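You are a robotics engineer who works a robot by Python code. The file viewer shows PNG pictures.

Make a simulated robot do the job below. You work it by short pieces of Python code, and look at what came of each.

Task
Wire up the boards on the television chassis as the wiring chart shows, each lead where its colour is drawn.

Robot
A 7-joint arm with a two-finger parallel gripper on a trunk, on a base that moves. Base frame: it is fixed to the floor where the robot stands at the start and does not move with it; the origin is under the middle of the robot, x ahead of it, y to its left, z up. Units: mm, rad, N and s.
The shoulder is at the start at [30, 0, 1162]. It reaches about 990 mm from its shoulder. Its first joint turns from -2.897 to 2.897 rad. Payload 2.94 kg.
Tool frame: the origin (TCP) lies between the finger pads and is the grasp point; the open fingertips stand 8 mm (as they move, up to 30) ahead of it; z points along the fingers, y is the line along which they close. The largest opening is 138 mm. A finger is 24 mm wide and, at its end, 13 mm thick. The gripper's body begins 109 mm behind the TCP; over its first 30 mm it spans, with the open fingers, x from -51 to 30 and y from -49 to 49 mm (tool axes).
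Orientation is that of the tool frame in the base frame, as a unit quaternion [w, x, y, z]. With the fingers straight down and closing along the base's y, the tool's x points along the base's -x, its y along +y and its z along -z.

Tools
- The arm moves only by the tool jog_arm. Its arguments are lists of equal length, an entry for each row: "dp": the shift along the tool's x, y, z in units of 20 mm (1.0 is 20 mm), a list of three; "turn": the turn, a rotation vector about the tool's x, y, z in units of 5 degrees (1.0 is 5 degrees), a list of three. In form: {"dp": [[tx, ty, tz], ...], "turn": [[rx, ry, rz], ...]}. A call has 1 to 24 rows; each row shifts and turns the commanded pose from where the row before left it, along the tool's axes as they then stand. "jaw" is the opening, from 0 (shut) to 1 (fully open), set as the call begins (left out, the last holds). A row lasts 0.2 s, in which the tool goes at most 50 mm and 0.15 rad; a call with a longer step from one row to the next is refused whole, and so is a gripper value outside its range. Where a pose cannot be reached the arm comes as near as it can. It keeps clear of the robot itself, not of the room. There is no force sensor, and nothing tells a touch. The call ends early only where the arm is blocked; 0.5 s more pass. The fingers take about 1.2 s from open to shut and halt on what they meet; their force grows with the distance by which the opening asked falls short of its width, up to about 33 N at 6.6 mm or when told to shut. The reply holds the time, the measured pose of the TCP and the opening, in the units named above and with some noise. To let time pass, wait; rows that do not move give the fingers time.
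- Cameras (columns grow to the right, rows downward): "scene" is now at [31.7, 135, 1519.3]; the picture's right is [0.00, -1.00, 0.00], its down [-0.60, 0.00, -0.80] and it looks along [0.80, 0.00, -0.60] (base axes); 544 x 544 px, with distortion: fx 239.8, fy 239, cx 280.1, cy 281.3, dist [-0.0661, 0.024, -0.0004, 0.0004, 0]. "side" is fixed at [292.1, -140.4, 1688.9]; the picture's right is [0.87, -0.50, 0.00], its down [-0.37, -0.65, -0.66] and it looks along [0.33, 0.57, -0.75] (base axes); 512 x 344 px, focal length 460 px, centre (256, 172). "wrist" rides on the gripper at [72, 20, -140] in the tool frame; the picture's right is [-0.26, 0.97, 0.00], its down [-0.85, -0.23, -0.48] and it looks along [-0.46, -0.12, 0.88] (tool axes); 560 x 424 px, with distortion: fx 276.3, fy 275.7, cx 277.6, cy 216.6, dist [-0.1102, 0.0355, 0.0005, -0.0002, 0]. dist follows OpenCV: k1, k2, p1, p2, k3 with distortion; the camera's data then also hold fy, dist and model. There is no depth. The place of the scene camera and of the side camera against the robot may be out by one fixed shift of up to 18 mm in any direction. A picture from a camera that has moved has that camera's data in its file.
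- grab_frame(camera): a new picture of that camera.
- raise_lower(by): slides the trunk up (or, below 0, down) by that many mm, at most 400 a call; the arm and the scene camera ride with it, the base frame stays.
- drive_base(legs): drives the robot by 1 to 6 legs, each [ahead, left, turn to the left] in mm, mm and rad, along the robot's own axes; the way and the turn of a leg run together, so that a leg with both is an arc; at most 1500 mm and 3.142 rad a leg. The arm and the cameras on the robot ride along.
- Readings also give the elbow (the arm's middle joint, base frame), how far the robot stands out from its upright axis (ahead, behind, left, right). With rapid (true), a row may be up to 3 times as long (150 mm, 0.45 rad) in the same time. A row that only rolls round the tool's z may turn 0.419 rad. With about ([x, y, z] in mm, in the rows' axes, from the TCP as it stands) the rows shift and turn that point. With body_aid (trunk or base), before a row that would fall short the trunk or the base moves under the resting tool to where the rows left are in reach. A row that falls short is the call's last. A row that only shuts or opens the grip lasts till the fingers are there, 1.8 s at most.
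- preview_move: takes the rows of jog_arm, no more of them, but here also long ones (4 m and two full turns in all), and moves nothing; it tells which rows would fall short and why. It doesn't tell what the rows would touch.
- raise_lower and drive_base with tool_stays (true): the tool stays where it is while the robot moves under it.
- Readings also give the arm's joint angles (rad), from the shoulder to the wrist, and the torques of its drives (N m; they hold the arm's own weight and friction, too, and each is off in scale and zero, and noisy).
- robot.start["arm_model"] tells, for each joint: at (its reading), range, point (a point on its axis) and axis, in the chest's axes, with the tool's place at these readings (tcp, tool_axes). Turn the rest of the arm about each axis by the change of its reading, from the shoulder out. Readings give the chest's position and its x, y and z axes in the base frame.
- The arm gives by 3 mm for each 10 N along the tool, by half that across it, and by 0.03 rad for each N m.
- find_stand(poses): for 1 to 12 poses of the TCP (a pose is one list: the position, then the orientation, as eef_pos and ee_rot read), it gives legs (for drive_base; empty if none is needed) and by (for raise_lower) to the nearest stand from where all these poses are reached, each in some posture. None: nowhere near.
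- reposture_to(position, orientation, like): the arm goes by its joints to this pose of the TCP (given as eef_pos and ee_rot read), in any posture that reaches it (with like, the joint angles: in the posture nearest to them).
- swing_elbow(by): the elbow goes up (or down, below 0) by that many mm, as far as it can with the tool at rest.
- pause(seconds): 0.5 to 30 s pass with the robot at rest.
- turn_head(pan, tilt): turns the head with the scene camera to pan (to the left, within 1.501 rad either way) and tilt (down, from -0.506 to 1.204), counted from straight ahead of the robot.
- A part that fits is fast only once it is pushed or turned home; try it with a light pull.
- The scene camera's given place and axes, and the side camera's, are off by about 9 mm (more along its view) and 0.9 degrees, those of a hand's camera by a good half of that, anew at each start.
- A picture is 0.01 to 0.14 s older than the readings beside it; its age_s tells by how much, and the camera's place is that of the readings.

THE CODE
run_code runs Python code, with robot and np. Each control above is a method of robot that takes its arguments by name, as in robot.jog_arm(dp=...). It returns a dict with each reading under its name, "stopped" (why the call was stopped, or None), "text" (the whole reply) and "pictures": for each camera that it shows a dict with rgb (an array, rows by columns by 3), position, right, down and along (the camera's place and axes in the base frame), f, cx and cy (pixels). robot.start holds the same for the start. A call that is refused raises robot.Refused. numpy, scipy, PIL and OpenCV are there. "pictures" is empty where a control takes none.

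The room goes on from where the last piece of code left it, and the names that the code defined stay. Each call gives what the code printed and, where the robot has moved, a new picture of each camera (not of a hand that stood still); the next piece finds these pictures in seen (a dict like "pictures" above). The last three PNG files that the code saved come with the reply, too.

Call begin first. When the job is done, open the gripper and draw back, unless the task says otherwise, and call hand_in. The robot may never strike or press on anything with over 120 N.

Request:
begin()

```text
The code runs in /workdir/runs/start0.
time: 0.0
eef_pos: [343.0, -85.8, 1091.6]
ee_rot: [0.0, -0.001, 1.0, 0.0]
grip_width: 138.0
joint angles: [0.227, -0.065, -0.038, 2.203, -0.003, 1.004, -0.262]
joint torques: [-0.32, -6.72, 0.46, -5.21, 0.06, 0.14, -0.07]
elbow: [42.0, -4.8, 1524.2]
trunk travel left (down, up): [-382.0, 72.0]
robot x, y, heading: [-0.2, -1.3, 0.004]
stands out: [394.0, 283.0, 283.0, 283.0]
chest position: [0.4, 0.3, 1161.5]
chest axes: [[1.0, 0.0, 0.0], [0.0, 1.0, 0.0], [0.0, 0.0, 1.0]]
head pan, tilt: [0.0, 0.642]
at 0 s; pictures: scene, wrist, side
```

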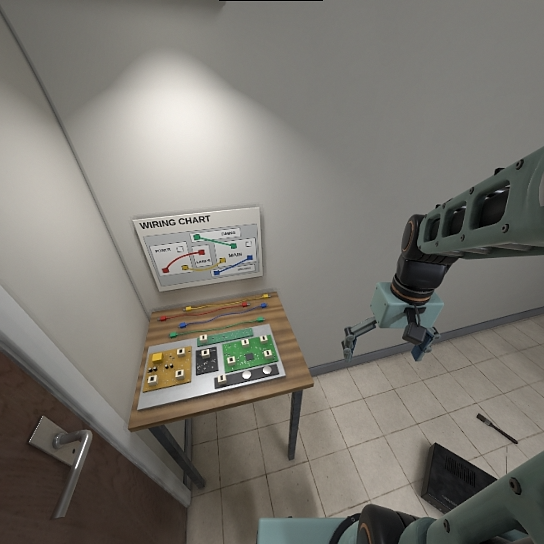

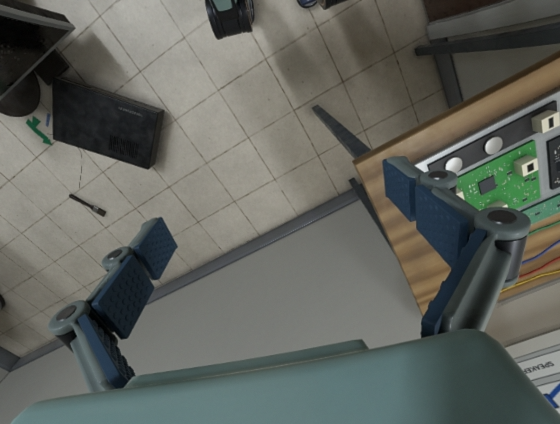

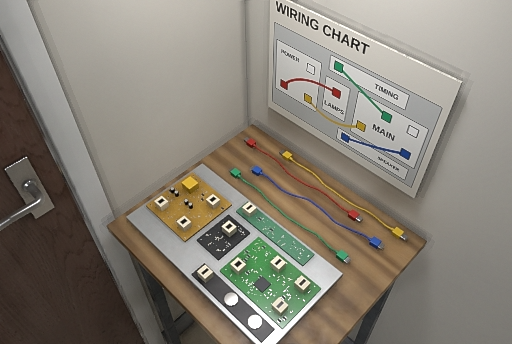

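```python
import json, cv2
from PIL import Image
print({k:(v if k!='pictures' else list(v.keys())) for k,v in robot.start.items()})
for k,v in robot.start['pictures'].items():
    print(k,{a:b for a,b in v.items() if a!='rgb'})
def save(img,name,scale=1,crop=None):
    if crop: img=img[crop[1]:crop[3],crop[0]:crop[2]]
    if scale!=1: img=cv2.resize(img,None,fx=scale,fy=scale,interpolation=cv2.INTER_CUBIC)
    Image.fromarray(img).save(name)
P=robot.start['pictures']
save(P['side']['rgb'],'a.png',4,(240,0,490,210))
save(P['side']['rgb'],'b.png',4,(110,120,430,344))
save(P['scene']['rgb'],'c.png',5,(110,195,325,435))
```

```text
{'stopped': None, 'text': 'time: 0.0\neef_pos: [343.0, -85.8, 1091.6]\nee_rot: [0.0, -0.001, 1.0, 0.0]\ngrip_width: 138.0\njoint angles: [0.227, -0.065, -0.038, 2.203, -0.003, 1.004, -0.262]\njoint torques: [-0.32, -6.72, 0.46, -5.21, 0.06, 0.14, -0.07]\nelbow: [42.0, -4.8, 1524.2]\ntrunk travel left (down, up): [-382.0, 72.0]\nrobot x, y, heading: [-0.2, -1.3, 0.004]\nstands out: [394.0, 283.0, 283.0, 283.0]\nchest position: [0.4, 0.3, 1161.5]\nchest axes: [[1.0, 0.0, 0.0], [0.0, 1.0, 0.0], [0.0, 0.0, 1.0]]\nhead pan, tilt: [0.0, 0.642]', 'time': 0.0, 'eef_pos': [343.0, -85.8, 1091.6], 'ee_rot': [0.0, -0.001, 1.0, 0.0], 'grip_width': 138.0, 'joint angles': [0.227, -0.065, -0.038, 2.203, -0.003, 1.004, -0.262], 'joint torques': [-0.32, -6.72, 0.46, -5.21, 0.06, 0.14, -0.07], 'elbow': [42.0, -4.8, 1524.2], 'trunk travel left (down, up)': [-382.0, 72.0], 'robot x, y, heading': [-0.2, -1.3, 0.004], 'stands out': [394.0, 283.0, 283.0, 283.0], 'chest position': [0.4, 0.3, 1161.5], 'chest axes': [[1.0, 0.0, 0.0], [0.0, 1.0, 0.0], [0.0, 0.0, 1.0]], 'head pan, tilt': [0.0, 0.642], 'pictures': ['scene', 'wrist', 'side'], 'arm_model': {'at': [0.22619, -0.06545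, -0.03805, 2.20261, -0.00279, 1.00409, -0.2625], 'range': [[-2.86234, 2.86234], [-1.46608, 2.05949], [-2.56563, 2.56563], [0.03491, 2.56563], [-2.86234, 2.86234], [-2.00713, 2.00713], [-3.00197, 3.00197]], 'point': [[30.0, 0.0, -140.0], [30.0, 0.0, 0.0], [23.1, 1.6, 107.8], [40.0, -3.6, 361.5], [149.0, -33.0, 330.2], [342.9, -85.1, 202.5], [343.0, -85.1, 132.5]], 'axis': [[0.0, 0.0, -1.0], [0.2242, 0.9745, 0.0], [-0.0637, 0.0147, 0.9979], [0.261, 0.9653, 0.0025], [0.8149, -0.219, -0.5366], [0.2595, 0.9657, 0.0001], [0.0002, 0.0, -1.0]], 'slides': [False, False, False, False, False, False, False], 'tcp': [343.0, -85.1, -69.5], 'tool_axes': [[-1.0, 0.0, -0.0002], [0.0, 1.0, 0.0], [0.0002, 0.0, -1.0]]}}
scene {'position': array([  31.7,  135. , 1519.3]), 'right': array([ 0., -1.,  0.]), 'down': array([-0.5985,  0.    , -0.8011]), 'along': array([ 0.8011,  0.    , -0.5985]), 'f': 239.8, 'cx': 280.1, 'cy': 281.3, 'fy': 239.0, 'dist': array([-0.0661,  0.024 , -0.0004,  0.0004,  0.    ]), 'model': 'radial', 'age_s': 0.041}
wrist {'position': array([ 271.8,  -65.9, 1231.9]), 'right': array([ 2.619e-01,  9.651e-01, -8.000e-04]), 'down': array([ 0.8491, -0.23  ,  0.4756]), 'along': array([ 0.4589, -0.1252, -0.8797]), 'f': 276.3, 'cx': 277.6, 'cy': 216.6, 'fy': 275.7, 'dist': array([-0.1102,  0.0355,  0.0005, -0.0002,  0.    ]), 'model': 'radial', 'age_s': 0.036}
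side {'position': array([ 292.1, -140.4, 1688.9]), 'right': array([ 0.8671, -0.4982,  0.    ]), 'down': array([-0.3745, -0.6518, -0.6595]), 'along': array([ 0.3286,  0.5719, -0.7517]), 'f': 460.0, 'cx': 256.0, 'cy': 172.0, 'age_s': 0.075}
at 0 s; pictures: a.png, b.png, c.png
```

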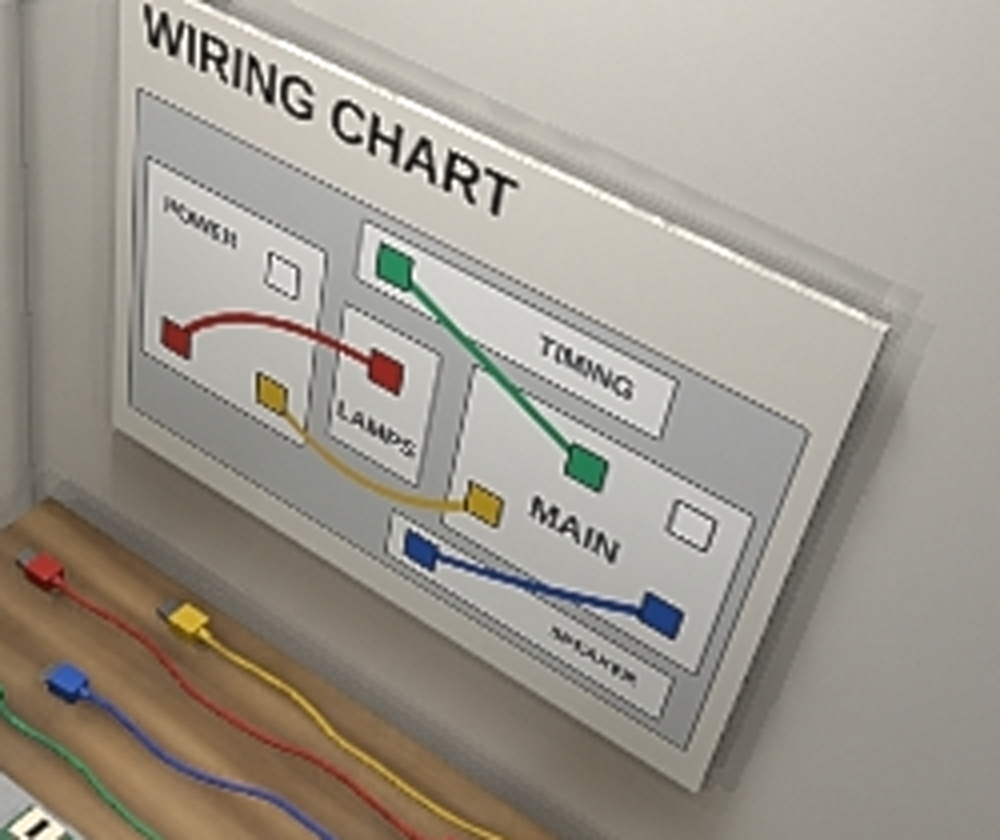

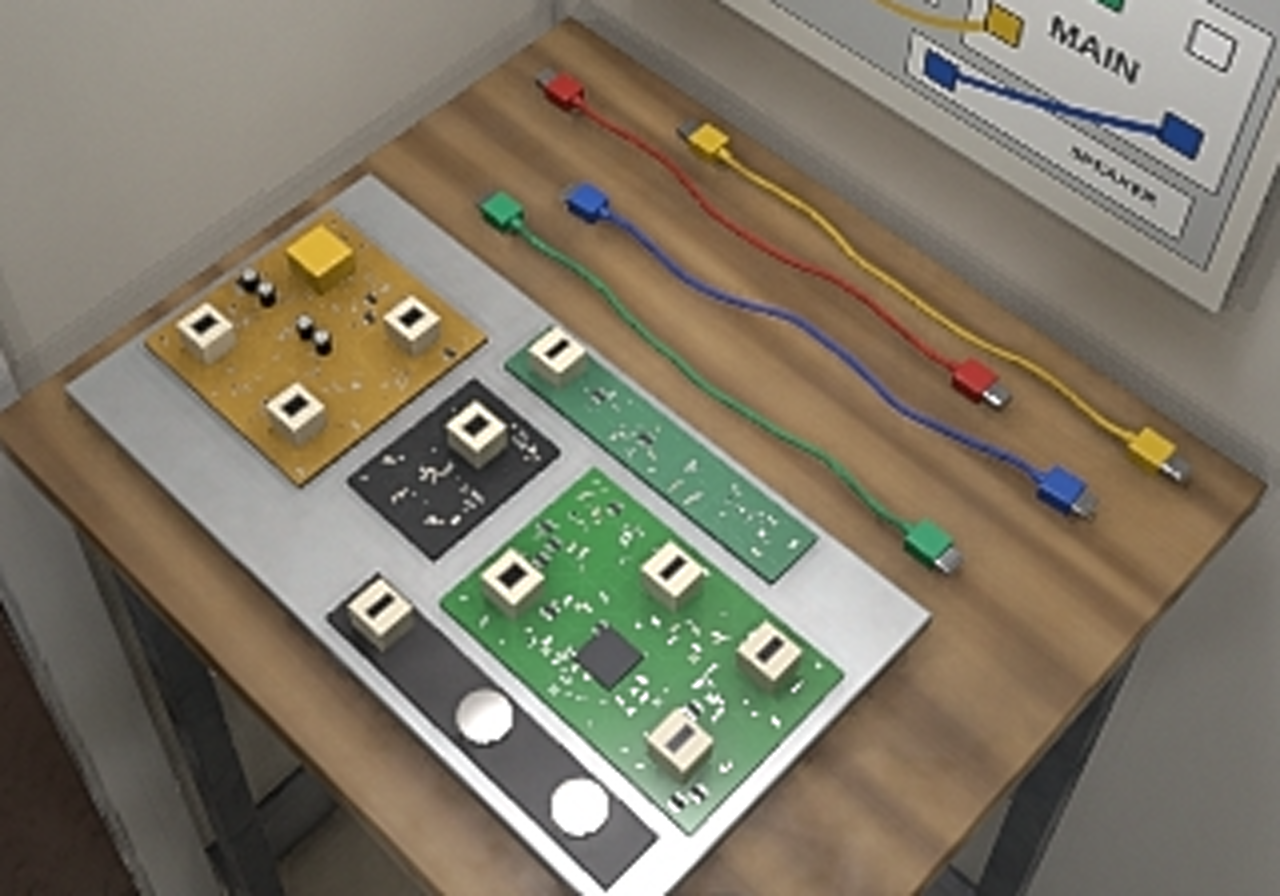

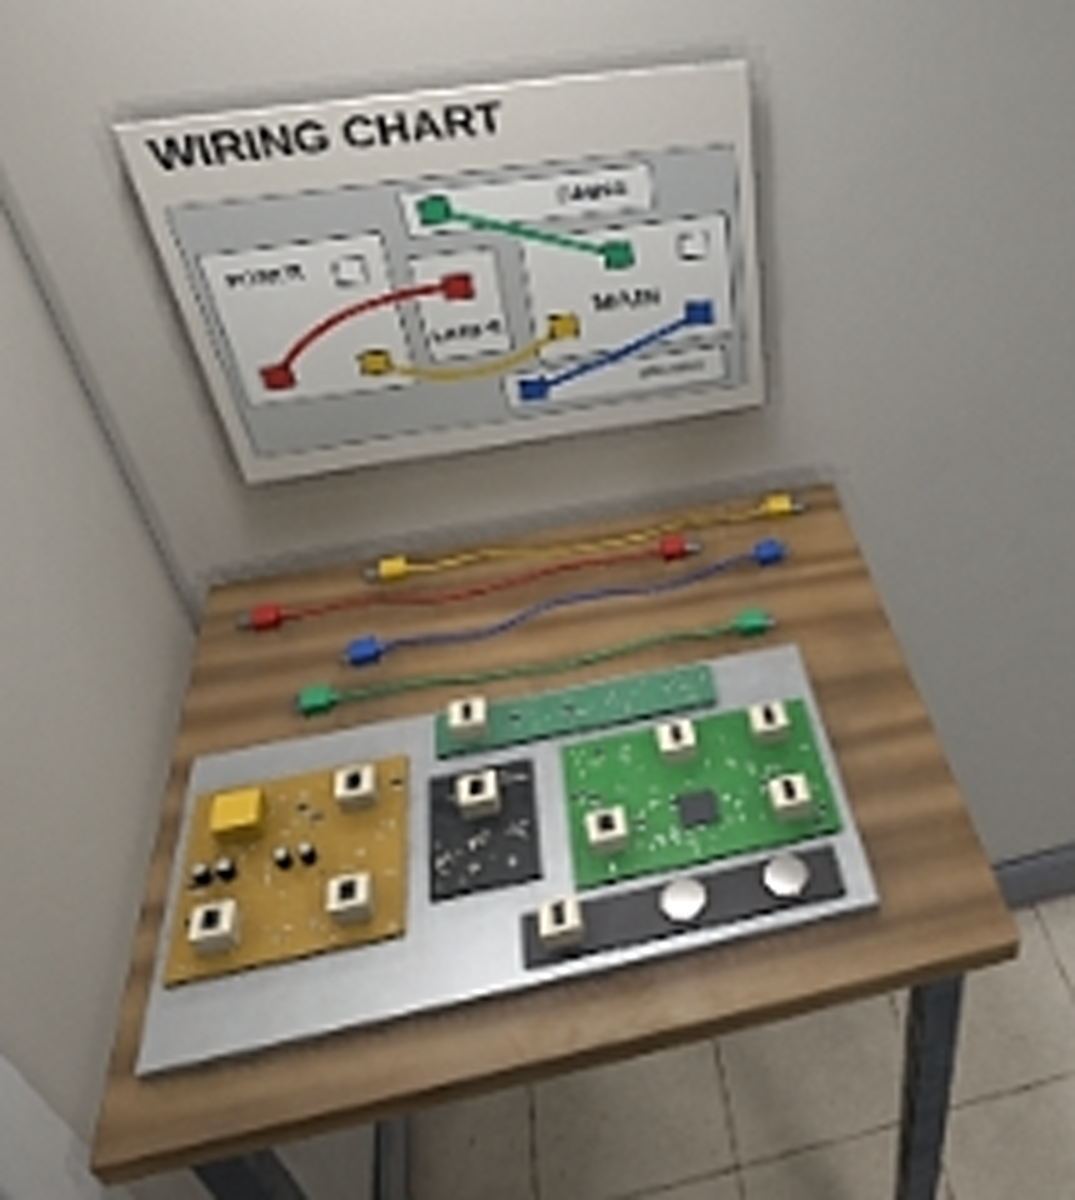

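```python
from scipy.spatial.transform import Rotation as Rot
def Kd(c):
    K=np.array([[c['f'],0,c['cx']],[0,c.get('fy',c['f']),c['cy']],[0,0,1.]])
    return K,np.array(c.get('dist',np.zeros(5)),float)
def Rc(c): return np.array([c['right'],c['down'],c['along']]).T
def ray(c,uv):
    K,d=Kd(c)
    p=cv2.undistortPointsIter(np.array([[uv]],float),K,d,None,None,(3,50,1e-9))[0,0]
    v=Rc(c)@np.array([p[0],p[1],1.]);return np.array(c['position'],float),v/np.linalg.norm(v)
def proj(c,X):
    K,d=Kd(c);X=np.atleast_2d(np.array(X,float))
    Y=(X-c['position'])@Rc(c)
    return cv2.projectPoints(Y,np.zeros(3),np.zeros(3),K,d)[0][:,0]
def tri(obs):
    A=np.zeros((3,3));b=np.zeros(3);rs=[]
    for c,uv in obs:
        o,v=ray(c,uv);M=np.eye(3)-np.outer(v,v);A+=M;b+=M@o;rs.append((o,M))
    X=np.linalg.solve(A,b);return X,[round(np.linalg.norm(M@(X-o)),1) for o,M in rs]
def onz(c,uv,z):
    o,v=ray(c,uv);return o+v*(z-o[2])/v[2]
np.set_printoptions(precision=2,suppress=True,linewidth=160)
sd=lambda x,y:(110+(x+.5)/4-.5,120+(y+.5)/4-.5)
sc=lambda x,y:(110+(x+.5)/5-.5,195+(y+.5)/5-.5)
pts={'P_red':((205,324),(211,920)),'P_yel':((295,403),(347,890)),'P_free':((412,317),(353,780)),'L_red':((476,424),(476,788)),'T_grn':((557,348),(466,711)),
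'M_yel':((512,575),(605,823)),'M_grn':((674,568),(676,734)),'M_free':((770,649),(768,715)),'M_blu':((681,738),(789,790)),'S_blu':((380,604),(559,915)),
'redL':((563,90),(265,617)),'redR':((974,378),(675,547)),'yelL':((708,140),(392,568)),'yelR':((1150,447),(777,504)),'bluL':((587,201),(362,650)),'bluR':((1062,489),(768,551)),'grnL':((501,210),(316,698)),'grnR':((929,541),(750,622)),
'tabFL':((570,18),(210,588)),'tabFR':((1265,485),(835,485)),'tabNL':((0,420),(92,1168)),'chFR':((930,615),(797,646)),'chFL':((372,174),(195,758)),'chNL':((67,385),(137,1072))}
for k,(a,b) in pts.items():
    print(k,*tri([(P['side'],sd(*a)),(P['scene'],sc(*b))]))
sa=lambda x,y:(240+(x+.5)/4-.5,(y+.5)/4-.5)
for k,(a,b) in {'chartTR':((888,325),(745,60)),'chartBR':((697,790),(765,403)),'chartBL':((115,428),(247,483))}.items():
    print(k,*tri([(P['side'],sa(*a)),(P['scene'],sc(*b))]))
```

```text
P_red [424.7  527.73 853.3 ] [np.float64(0.4), np.float64(0.4)]
P_yel [446.39 449.82 854.88] [np.float64(0.9), np.float64(0.9)]
P_free [529.62 472.88 854.08] [np.float64(0.2), np.float64(0.2)]
L_red [527.15 389.26 851.59] [np.float64(1.3), np.float64(1.3)]
T_grn [590.33 410.93 854.93] [np.float64(0.7), np.float64(0.7)]
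M_yel [499.79 297.09 852.05] [np.float64(0.8), np.float64(0.8)]
M_grn [574.55 259.37 850.96] [np.float64(1.0), np.float64(1.0)]
M_free [591.73 195.91 851.35] [np.float64(1.2), np.float64(1.2)]
M_blu [528.55 178.46 849.79] [np.float64(1.2), np.float64(1.2)]
S_blu [433.17 314.98 852.73] [np.float64(1.3), np.float64(1.3)]
redL [706.76 610.88 829.46] [np.float64(0.6), np.float64(0.6)]
redR [796.7  288.97 827.7 ] [np.float64(2.2), np.float64(2.2)]
yelL [764.25 523.51 830.91] [np.float64(0.9), np.float64(0.9)]
yelR [853.83 203.45 827.03] [np.float64(1.2), np.float64(1.2)]
bluL [672.34 519.44 828.53] [np.float64(0.3), np.float64(0.3)]
bluR [796.   208.34 822.67] [np.float64(1.0), np.float64(1.0)]
grnL [621.3  537.63 830.78] [np.float64(0.5), np.float64(0.5)]
grnR [712.62 218.48 821.63] [np.float64(1.3), np.float64(1.3)]
tabFL [750.83 679.37 818.56] [np.float64(0.5), np.float64(0.5)]
tabFR [897.29 154.06 816.05] [np.float64(3.9), np.float64(3.9)]
tabNL [302.37 563.28 800.33] [np.float64(0.8), np.float64(0.8)]
chFR [683.77 180.1  825.34] [np.float64(2.2), np.float64(2.2)]
chFL [566.07 607.74 827.95] [np.float64(0.1), np.float64(0.1)]
chNL [343.15 545.56 828.61] [np.float64(0.5), np.float64(0.5)]
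chartTR [ 880.15  214.1  1224.38] [np.float64(2.7), np.float64(2.7)]
chartBR [880.08 212.81 921.11] [np.float64(2.9), np.float64(2.9)]
chartBL [765.3  620.27 920.95] [np.float64(0.5), np.float64(0.5)]
at 0 s; pictures: none, as the robot has not moved
```

```python
r=robot.turn_head(pan=0.9,tilt=0.8)
print(r['text']); print(r.keys())
g=robot.grab_frame(camera='scene'); print(g['text'], g.keys())
s1=g['pictures']['scene']
save(s1['rgb'],'a.png',2)
r=robot.turn_head(pan=-0.9,tilt=0.5)
s2=robot.grab_frame(camera='scene')['pictures']['scene']
save(s2['rgb'],'b.png',2)
r=robot.turn_head(pan=0.3,tilt=0.8)
for i in range(5):
    r=robot.pause(seconds=0.5);print(r['eef_pos'],r['ee_rot'],r['joint angles'],r['joint torques'])
```

```text
time: 2.0
eef_pos: [343.0, -85.8, 1091.6]
ee_rot: [0.0, -0.001, 1.0, 0.0]
grip_width: 138.0
joint angles: [0.227, -0.065, -0.038, 2.203, -0.003, 1.004, -0.262]
joint torques: [-0.63, -6.69, 0.13, -5.12, 0.06, 0.12, -0.06]
elbow: [42.0, -4.8, 1524.2]
trunk travel left (down, up): [-382.0, 72.0]
robot x, y, heading: [-0.2, -1.3, 0.004]
stands out: [394.0, 283.0, 299.0, 283.0]
chest position: [0.4, 0.3, 1161.5]
chest axes: [[1.0, 0.0, 0.0], [0.0, 1.0, 0.0], [0.0, 0.0, 1.0]]
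head pan, tilt: [0.902, 0.799]
dict_keys(['stopped', 'text', 'time', 'eef_pos', 'ee_rot', 'grip_width', 'joint angles', 'joint torques', 'elbow', 'trunk travel left (down, up)', 'robot x, y, heading', 'stands out', 'chest position', 'chest axes', 'head pan, tilt', 'pictures'])
taken dict_keys(['stopped', 'text', 'taken', 'pictures'])
[343.0, -85.8, 1091.6] [0.0, -0.001, 1.0, 0.0] [0.227, -0.065, -0.038, 2.203, -0.003, 1.004, -0.262] [-0.43, -6.85, 0.14, -5.13, 0.06, 0.13, -0.06]
[343.0, -85.8, 1091.6] [0.0, -0.001, 1.0, 0.0] [0.227, -0.065, -0.038, 2.203, -0.003, 1.004, -0.262] [-0.63, -6.87, 0.11, -5.29, 0.11, 0.12, -0.06]
[343.0, -85.8, 1091.6] [0.0, -0.001, 1.0, 0.0] [0.227, -0.065, -0.038, 2.203, -0.003, 1.004, -0.262] [-0.2, -6.79, 0.27, -5.31, 0.09, 0.09, -0.07]
[343.0, -85.8, 1091.6] [0.0, -0.001, 1.0, 0.0] [0.227, -0.065, -0.038, 2.203, -0.003, 1.004, -0.262] [-0.52, -6.87, 0.31, -5.08, 0.06, 0.12, -0.08]
[343.0, -85.8, 1091.6] [0.0, -0.001, 1.0, 0.0] [0.227, -0.065, -0.038, 2.203, -0.003, 1.004, -0.262] [-0.36, -6.87, 0.28, -5.13, 0.07, 0.13, -0.05]
at 9 s; pictures: scene, wrist, side, a.png, b.png
```

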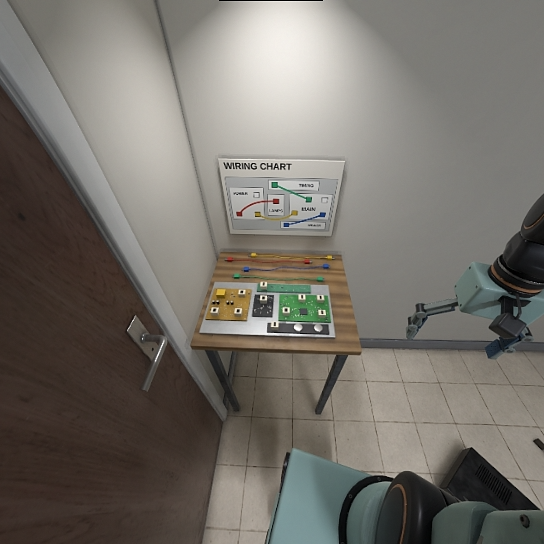

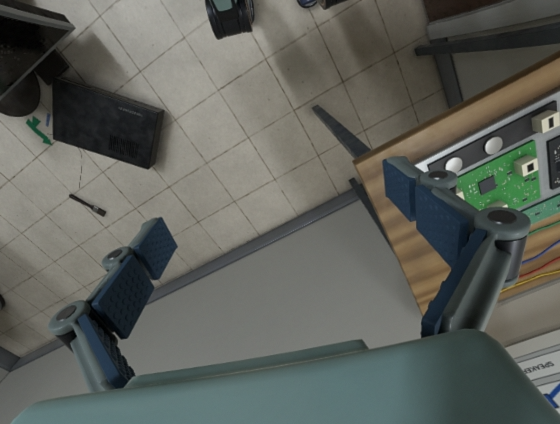

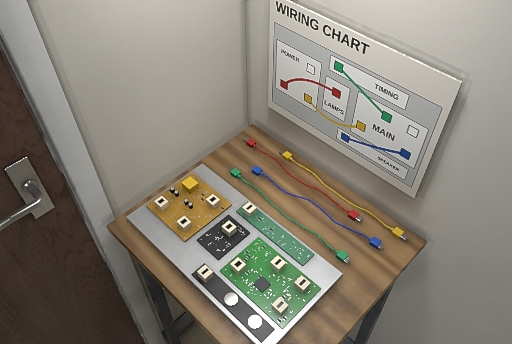

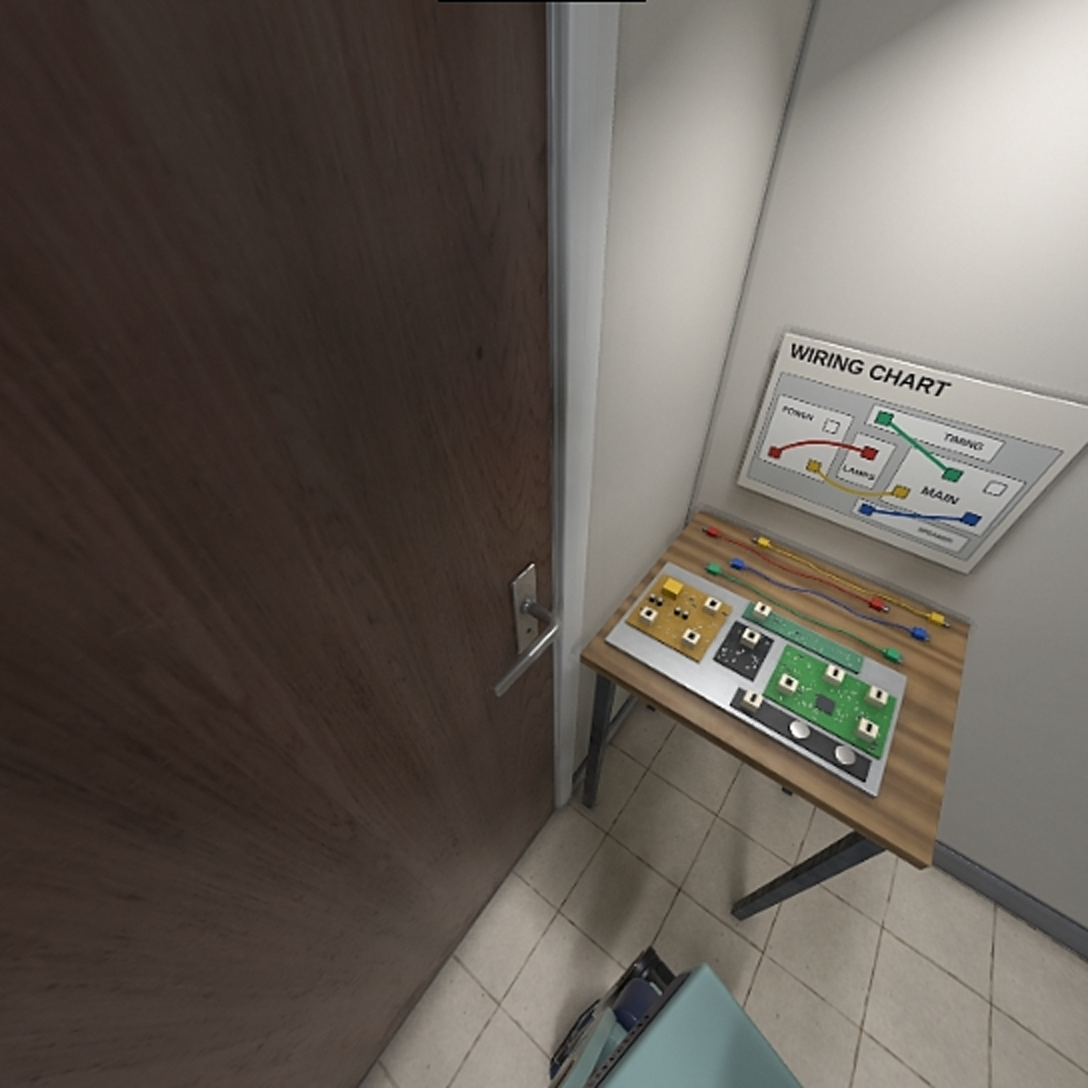

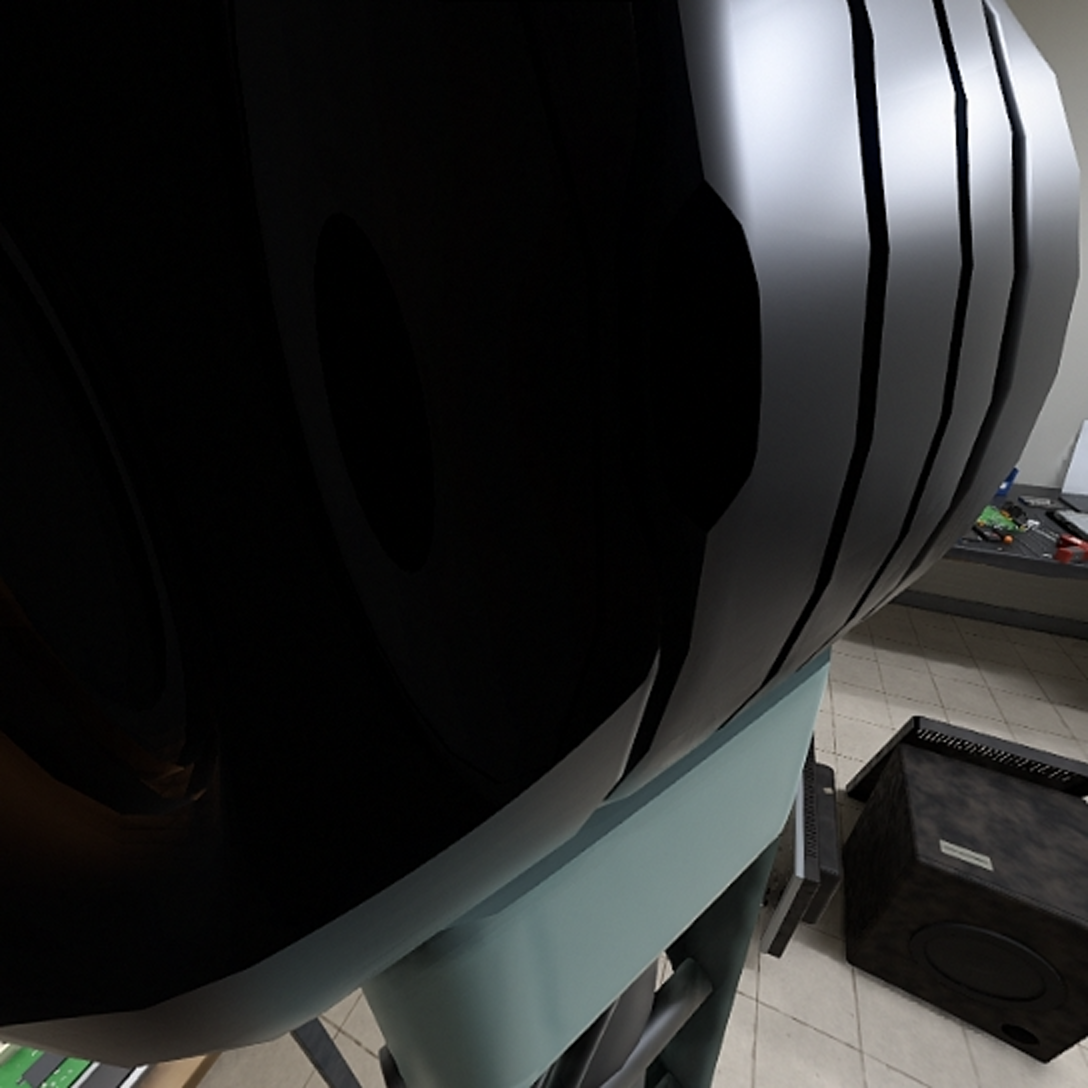

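```python
TH=np.radians(15.5)
RT=Rot.from_rotvec([0,0,TH]).as_matrix()
def T(X): return np.array(X,float)@RT      # base->table axes
def B(X): return np.array(X,float)@RT.T    # table->base
h=lambda x,y:((x+.5)/2-.5,(y+.5)/2-.5)
print('leg NR',T(onz(s1,h(738,915),0)),'leg NL',T(onz(s1,h(590,805),0)),'door bottom',T(onz(s1,h(555,808),0)),T(onz(s1,h(370,1070),0)),'frame',T(onz(s1,h(572,800),0)))
print('base',T(onz(s1,h(650,950),100)))
X,e=tri([(s1,h(500,692)),(P['side'],(0,220))]);print(T(X),e)
X,e=tri([(s1,h(555,627)),(P['side'],(38,201))]);print('handle bend',T(X),e)
s3=seen['scene']
for p in [(340,351),(400,350),(500,351),(238,349)]: print('back skirting',T(onz(s3,p,0)))
for k,(a,b) in pts.items():
    print(k,T(tri([(P['side'],sd(*a)),(P['scene'],sc(*b))])[0]))
AM=robot.start['arm_model']
q0=np.array(AM['at']);qr=np.array(AM['range']);ap=np.array(AM['point']);ax=np.array(AM['axis']);ax/=np.linalg.norm(ax,axis=1)[:,None]
R0=np.array(AM['tool_axes']).T;p0=np.array(AM['tcp'])
def fk(q):
    R=np.eye(3);t=np.zeros(3);ps=[];as_=[]
    for i in range(7):
        a=R@ax[i];p=R@ap[i]+t;ps.append(p);as_.append(a)
        Ri=Rot.from_rotvec(a*(q[i]-q0[i])).as_matrix()
        R=Ri@R;t=Ri@(t-p)+p
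    return R@p0+t,R@R0,np.array(ps),np.array(as_)
print(fk(q0)[2], np.linalg.norm(np.diff(fk(q0)[2],axis=0),axis=1))
```

```text
leg NR [458.34 -53.99   0.  ] leg NL [462.26 412.37   0.  ] door bottom [394.33 490.97   0.  ] [-288.9   490.95    0.  ] frame [442.56 463.71   0.  ]
base [246.13 104.21 100.  ]
[247.35 451.7  990.44] [np.float64(21.0), np.float64(21.0)]
handle bend [ 328.93  431.24 1019.39] [np.float64(2.7), np.float64(2.7)]
back skirting [ 862.05 -230.71    0.  ]
back skirting [ 877.13 -650.82   -0.  ]
back skirting [  879.72 -1365.25     0.  ]
back skirting [856.03 469.73   0.  ]
P_red [550.29 395.04 853.3 ]
P_yel [550.37 314.16 854.88]
P_free [636.73 314.15 854.08]
L_red [612.   234.23 851.59]
T_grn [678.68 238.23 854.93]
M_yel [561.   152.72 852.05]
M_grn [622.96  96.4  850.96]
M_free [622.57  30.65 851.35]
M_blu [557.02  30.72 849.79]
S_blu [501.59 187.76 852.73]
redL [844.3  399.79 829.46]
redR [844.95  65.55 827.7 ]
yelL [876.36 300.24 830.91]
yelR [877.15 -32.13 827.03]
bluL [786.7  320.87 828.53]
bluR [822.72 -11.96 822.67]
grnL [742.38 352.04 830.78]
grnR [745.09  20.1  821.63]
tabFL [905.07 454.01 818.56]
tabFR [905.83 -91.34 816.05]
tabNL [441.9  461.99 800.33]
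chFR [707.03  -9.18 825.34]
chFL [707.9  434.36 827.95]
chNL [476.46 434.02 828.61]
[[  30.     0.  -140. ]
 [  30.     0.     0. ]
 [  23.1    1.6  107.8]
 [  40.    -3.6  361.5]
 [ 149.   -33.   330.2]
 [ 342.9  -85.1  202.5]
 [ 343.   -85.1  132.5]] [140.   108.03 254.32 117.15 237.95  70.  ]
at 9 s; pictures: none, as the robot has not moved
```

```python
from scipy.spatial.transform import Slerp
S={'r':r}
def q2R(q): return Rot.from_quat([q[1],q[2],q[3],q[0]]).as_matrix()
def R2q(R):
    q=Rot.from_matrix(R).as_quat();return [q[3],q[0],q[1],q[2]]
def pose(r=None):
    r=r or S['r'];return T(r['eef_pos']),RT.T@q2R(r['ee_rot'])
def rv(a,deg): 
    a=np.array(a,float);return Rot.from_rotvec(a/np.linalg.norm(a)*np.radians(deg)).as_matrix()
RD=np.diag([-1.,1,-1])   # fingers down, closing along v, camera toward the robot
def rows_for(p,R,wps,step=25,astep=6):
    dp=[];tu=[]
    for p1,R1 in wps:
        p1=np.array(p1,float)
        w=Rot.from_matrix(R.T@R1).as_rotvec()
        n=max(1,int(np.ceil(max(np.linalg.norm(p1-p)/step,np.degrees(np.linalg.norm(w))/astep))))
        d=(p1-p)/n;dR=Rot.from_rotvec(w/n).as_matrix()
        for i in range(n):
            dp.append((R.T@d/20).tolist());tu.append((np.degrees(w/n)/5).tolist());R=R@dR
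        p=p1;R=R1
    return dp,tu
def show(r=None):
    r=r or S['r'];p,R=pose(r)
    print('p',p,'z',np.round(R[:,2],3),'y',np.round(R[:,1],3),'grip',r['grip_width'],'q',r['joint angles'],'stop',r['stopped'])
def jog(dp,tu,jaw=None):
    for i in range(0,len(dp),24):
        kw=dict(dp=dp[i:i+24],turn=tu[i:i+24])
        if jaw is not None and i==0: kw['jaw']=float(jaw)
        r=robot.jog_arm(**kw);S['r']=r
        if r['stopped']:
            print('STOPPED',r['stopped']);return False
    return True
def go(p1,R1=None,jaw=None,step=25,astep=6):
    p,R=pose()
    if R1 is None:R1=R
    return jog(*rows_for(p,R,[(p1,R1)],step,astep),jaw)
def prev(wps):
    p,R=pose();dp,tu=rows_for(p,R,wps,1e4,1e4)
    print(robot.preview_move(dp=dp,turn=tu)['text'])
def grab(cam='wrist'):
    c=dict(robot.grab_frame(camera=cam)['pictures'][cam]);c['pose']=pose();c['q']=S['r']['joint angles'];c['grip']=S['r']['grip_width'];return c
prev([((450,200,1100),RD),((560,220,1020),RD)])
go((450,200,1100),RD);show();print(S['r']['text']);print(S['r']['pictures'].keys())
go((560,220,1020),RD);show()
```

```text
every row is in reach
p [ 450.53  201.84 1102.3 ] z [-0.   -0.01 -1.  ] y [ 0.    1.   -0.01] grip 138.0 q [-0.379, 0.333, 0.442, 1.709, -0.161, 1.14, 0.6] stop None
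time: 12.9
eef_pos: [380.2, 314.9, 1102.3]
ee_rot: [0.0, -0.133, 0.991, -0.003]
grip_width: 138.0
joint angles: [-0.379, 0.333, 0.442, 1.709, -0.161, 1.14, 0.6]
joint torques: [0.28, -12.01, 1.67, -5.21, 0.19, 0.09, -0.13]
elbow: [161.6, 65.1, 1492.6]
joints allow a turn about the tool's z of: [2.618, -4.363]
trunk travel left (down, up): [-382.0, 72.0]
robot x, y, heading: [-0.2, -1.3, 0.004]
stands out: [434.0, 283.0, 407.0, 283.0]
chest position: [0.4, 0.5, 1161.5]
chest axes: [[1.0, 0.0, 0.0], [0.0, 1.0, -0.0002], [0.0, 0.0002, 1.0]]
head pan, tilt: [0.302, 0.801]
dict_keys([])
p [ 558.92  218.89 1017.4 ] z [-0.01  0.01 -1.  ] y [-0.    1.    0.01] grip 138.0 q [-0.436, 0.705, 0.374, 1.372, -0.26, 1.117, 0.567] stop None
at 15 s; pictures: scene, wrist, side
```

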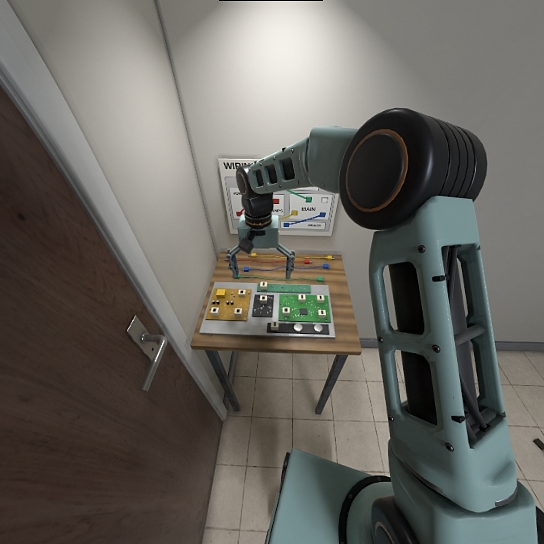

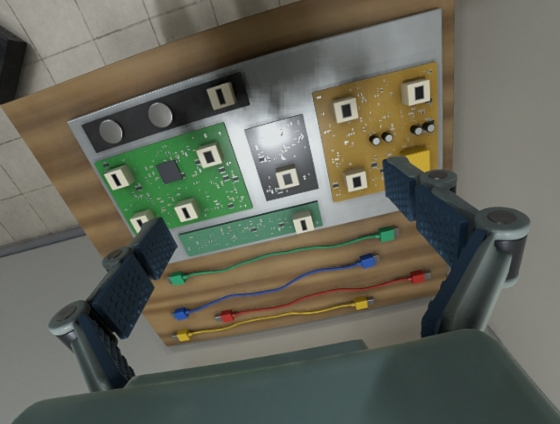

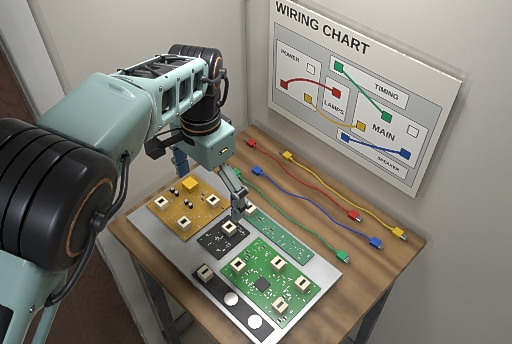

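```python
def err(p1,R1):
    p,R=pose();return p-np.array(p1),np.degrees(Rot.from_matrix(R@R1.T).as_rotvec())
def pause(s=0.5):
    S['r']=robot.pause(seconds=s)
print(err((560,220,1020),RD))
for i in range(3):
    pause();print(err((560,220,1020),RD))
jog([[0,0,0]],[[0,0,0]]);print(err((560,220,1020),RD))
for i in range(3):
    go((560,220,1020),RD);print(err((560,220,1020),RD))
    pause();print('  ',err((560,220,1020),RD))
```

```text
(array([-1.08, -1.11, -2.6 ]), array([0.27, 0.31, 0.24]))
(array([-1.1, -1.2, -2.5]), array([0.24, 0.08, 0.37]))
(array([-1.1, -1.2, -2.5]), array([0.24, 0.08, 0.37]))
(array([-1.1, -1.2, -2.5]), array([0.24, 0.08, 0.37]))
(array([-1.1, -1.2, -2.5]), array([0.24, 0.08, 0.37]))
(array([0.47, 1.48, 0.8 ]), array([ 0.37,  0.18, -0.21]))
   (array([0.39, 1.19, 0.7 ]), array([ 0.37,  0.18, -0.21]))
(array([ 0.87, -0.82,  0.3 ]), array([-0.29, -0.42, -0.33]))
   (array([ 0.8 , -0.69,  0.5 ]), array([-0.3 , -0.54, -0.33]))
(array([0.15, 0.32, 0.8 ]), array([-0.23,  0.03,  0.24]))
   (array([0.22, 0.2 , 0.8 ]), array([-0.23,  0.03,  0.24]))
at 20 s; pictures: scene, wrist, side
```

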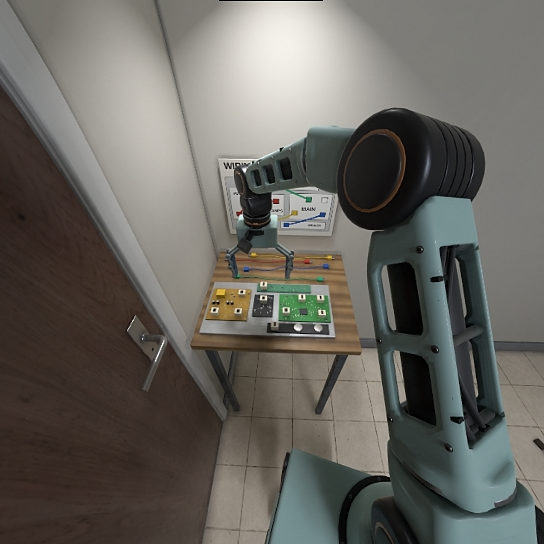

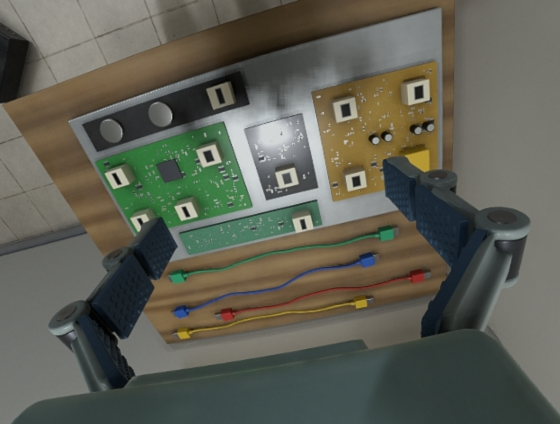

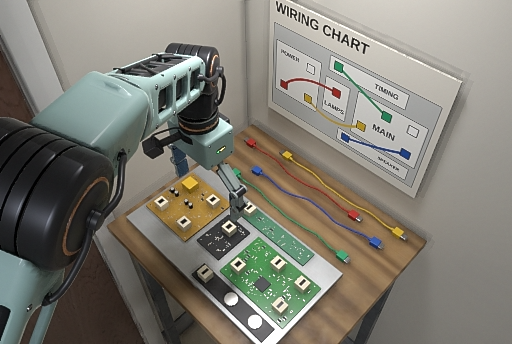

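```python
go((380,20,1100),RD);show()
r=robot.drive_base(legs=[[0,0,TH-0.004],[120,130,0]]);S['r']=r;print(r['text'])
S['r']=robot.turn_head(pan=0.0,tilt=1.2)
c=grab('scene');save(c['rgb'],'a.png',2)
print(T(list(S['r']['robot x, y, heading'][:2])+[0]))
```

```text
p [ 378.78   18.34 1098.5 ] z [-0.    0.01 -1.  ] y [-0.    1.    0.01] grip 138.0 q [-0.017, 0.0, 0.325, 2.114, 0.005, 1.028, 0.065] stop None
time: 25.2
eef_pos: [396.4, 371.9, 1098.0]
ee_rot: [-0.002, -0.27, 0.963, 0.001]
grip_width: 138.0
joint angles: [-0.019, 0.002, 0.326, 2.112, 0.002, 1.031, 0.07]
joint torques: [0.09, -7.67, 0.3, -4.94, 0.2, 0.05, -0.13]
elbow: [137.3, 184.9, 1522.7]
trunk travel left (down, up): [-382.0, 72.0]
robot x, y, heading: [77.6, 160.2, 0.269]
stands out: [414.0, 283.0, 283.0, 283.0]
chest position: [81.0, 160.0, 1162.0]
chest axes: [[0.9633, 0.2683, 0.0001], [-0.2683, 0.9633, 0.0002], [-0.0001, -0.0002, 1.0]]
head pan, tilt: [0.302, 0.801]
[117.89 133.97   0.  ]
at 26 s; pictures: scene, wrist, side, a.png
```

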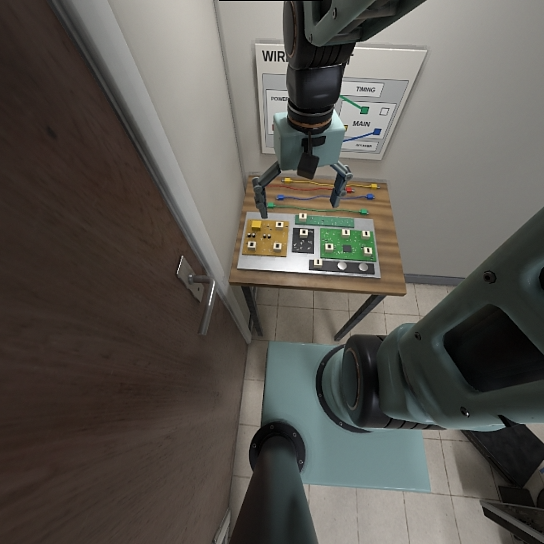

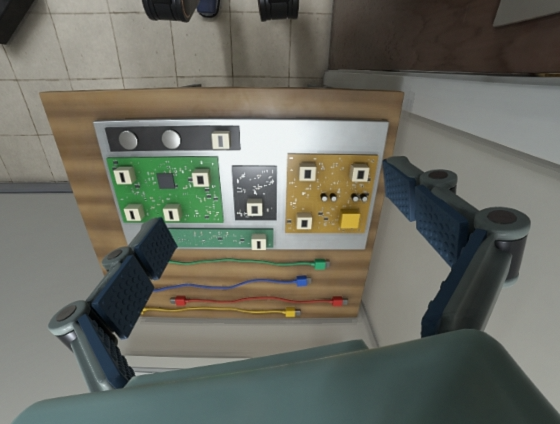

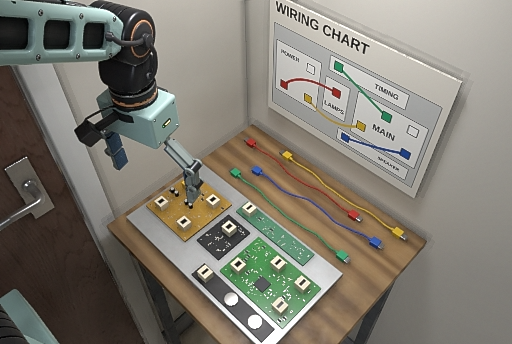

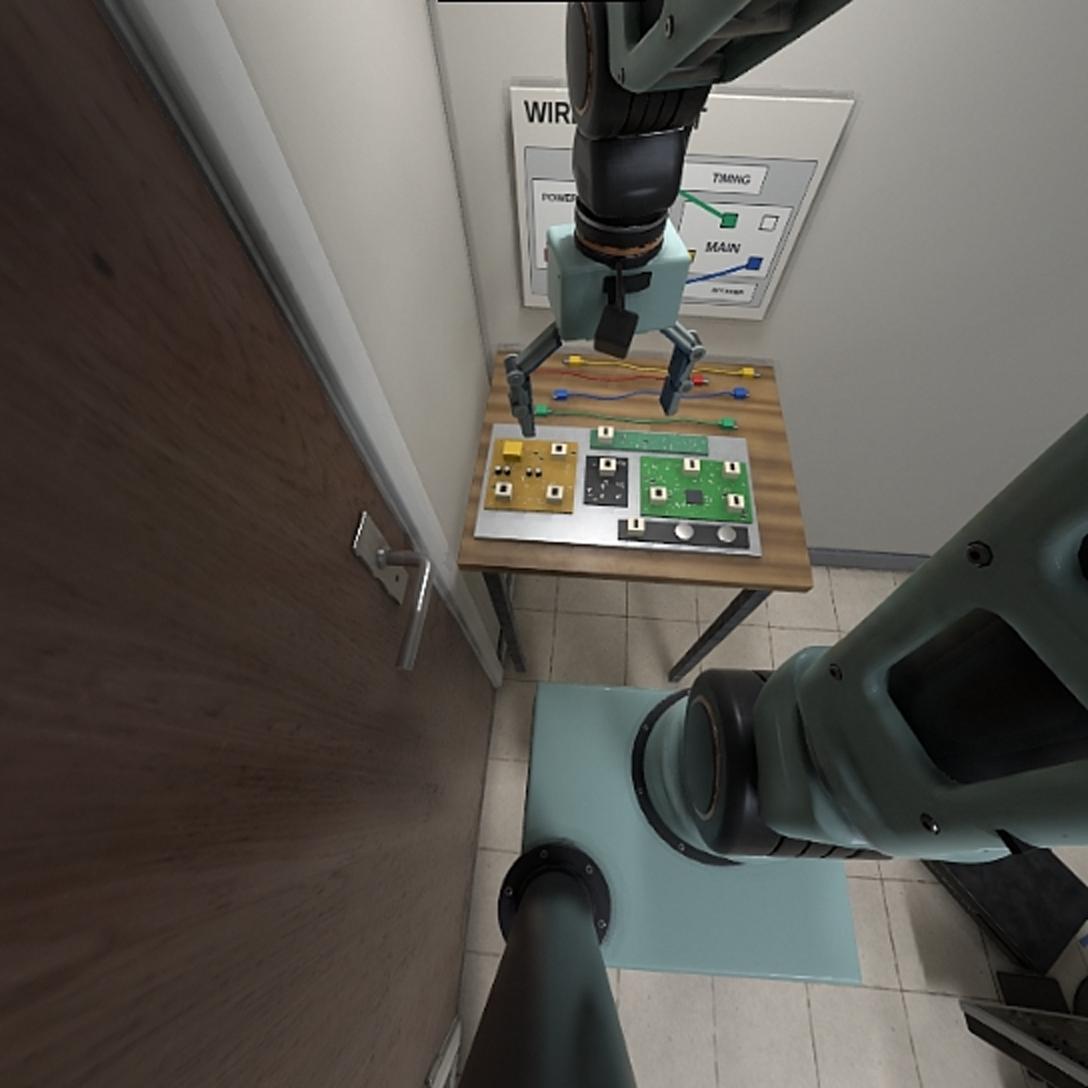

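```python
w=seen['wrist']
for p in [(165,20),(278,20),(210,16)]: print(T(onz(w,p,60)))
print('leg',T(onz(c,h(672,680),0)),T(onz(c,h(522,670),0)))
go((400,100,1100),rv([0,1,0],25)@RD);show()
w=grab();save(w['rgb'],'a.png',2)
```

```text
[ 221.62 -161.52   60.  ]
[224.99 252.85  60.  ]
[211.94   5.9   60.  ]
leg [461.32 -47.5    0.  ] [463.12 416.09   0.  ]
p [ 400.68  100.68 1101.  ] z [-0.42  0.   -0.91] y [-0.    1.    0.01] grip 138.0 q [0.192, 0.07, 0.103, 2.107, -0.042, 1.398, -0.072] stop None
at 28 s; pictures: scene, wrist, side, a.png
```

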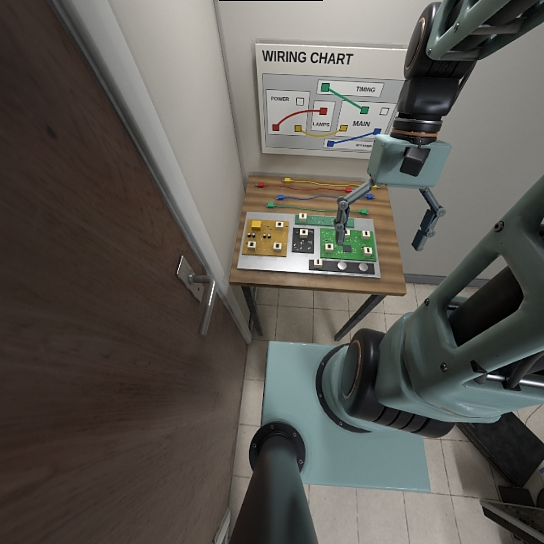

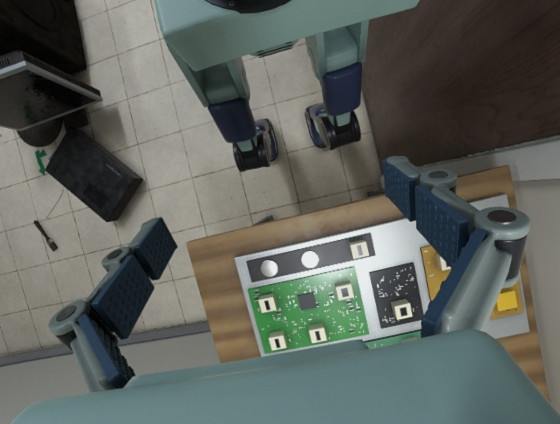

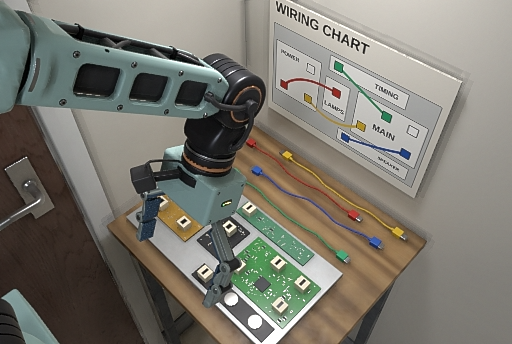

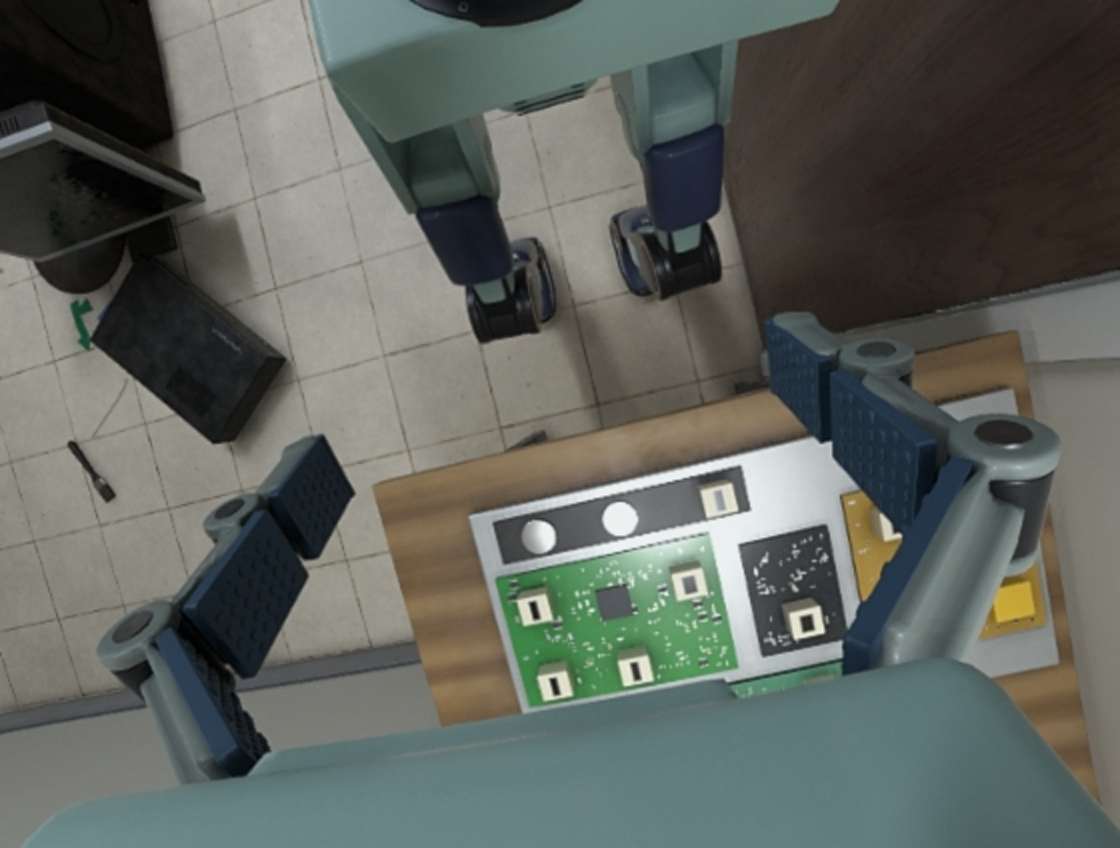

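```python
r=robot.drive_base(legs=[[75,0,0]]);S['r']=r;print(r['text'])
S['r']=robot.turn_head(pan=-0.1,tilt=0.95)
go((600,220,1000),RD);show()
ims=[]
def jaw(mm):
    jog([[0,0,0]],[[0,0,0]],jaw=mm/138);return S['r']['grip_width']
FV={}
for mm in (60,36,20,0):
    print(jaw(mm));pause();FV[mm]=grab();ims.append(FV[mm]['rgb'])
save(np.vstack([np.hstack(ims[:2]),np.hstack(ims[2:])]),'a.png',1.3)
c=grab('side');save(c['rgb'],'b.png',3)
```

```text
time: 29.4
eef_pos: [432.1, 225.1, 1101.6]
ee_rot: [-0.213, -0.133, 0.967, -0.029]
grip_width: 138.0
joint angles: [0.19, 0.07, 0.105, 2.107, -0.044, 1.398, -0.068]
joint torques: [-0.31, -7.77, 0.24, -4.44, 0.02, 0.7, -0.06]
elbow: [242.0, 199.0, 1517.7]
trunk travel left (down, up): [-382.0, 72.0]
robot x, y, heading: [156.3, 183.1, 0.271]
stands out: [444.0, 283.0, 283.0, 283.0]
chest position: [152.0, 180.9, 1161.9]
chest axes: [[0.9633, 0.2683, -0.0002], [-0.2683, 0.9633, 0.0], [0.0002, 0.0001, 1.0]]
head pan, tilt: [0.065, 1.114]
p [600.95 218.86 999.3 ] z [ 0.  0. -1.] y [-0.  1.  0.] grip 138.0 q [-0.028, 0.248, 0.218, 2.149, -0.079, 0.752, 0.297] stop None
60.1
35.7
19.8
0.0
at 38 s; pictures: scene, wrist, side, a.png, b.png
```

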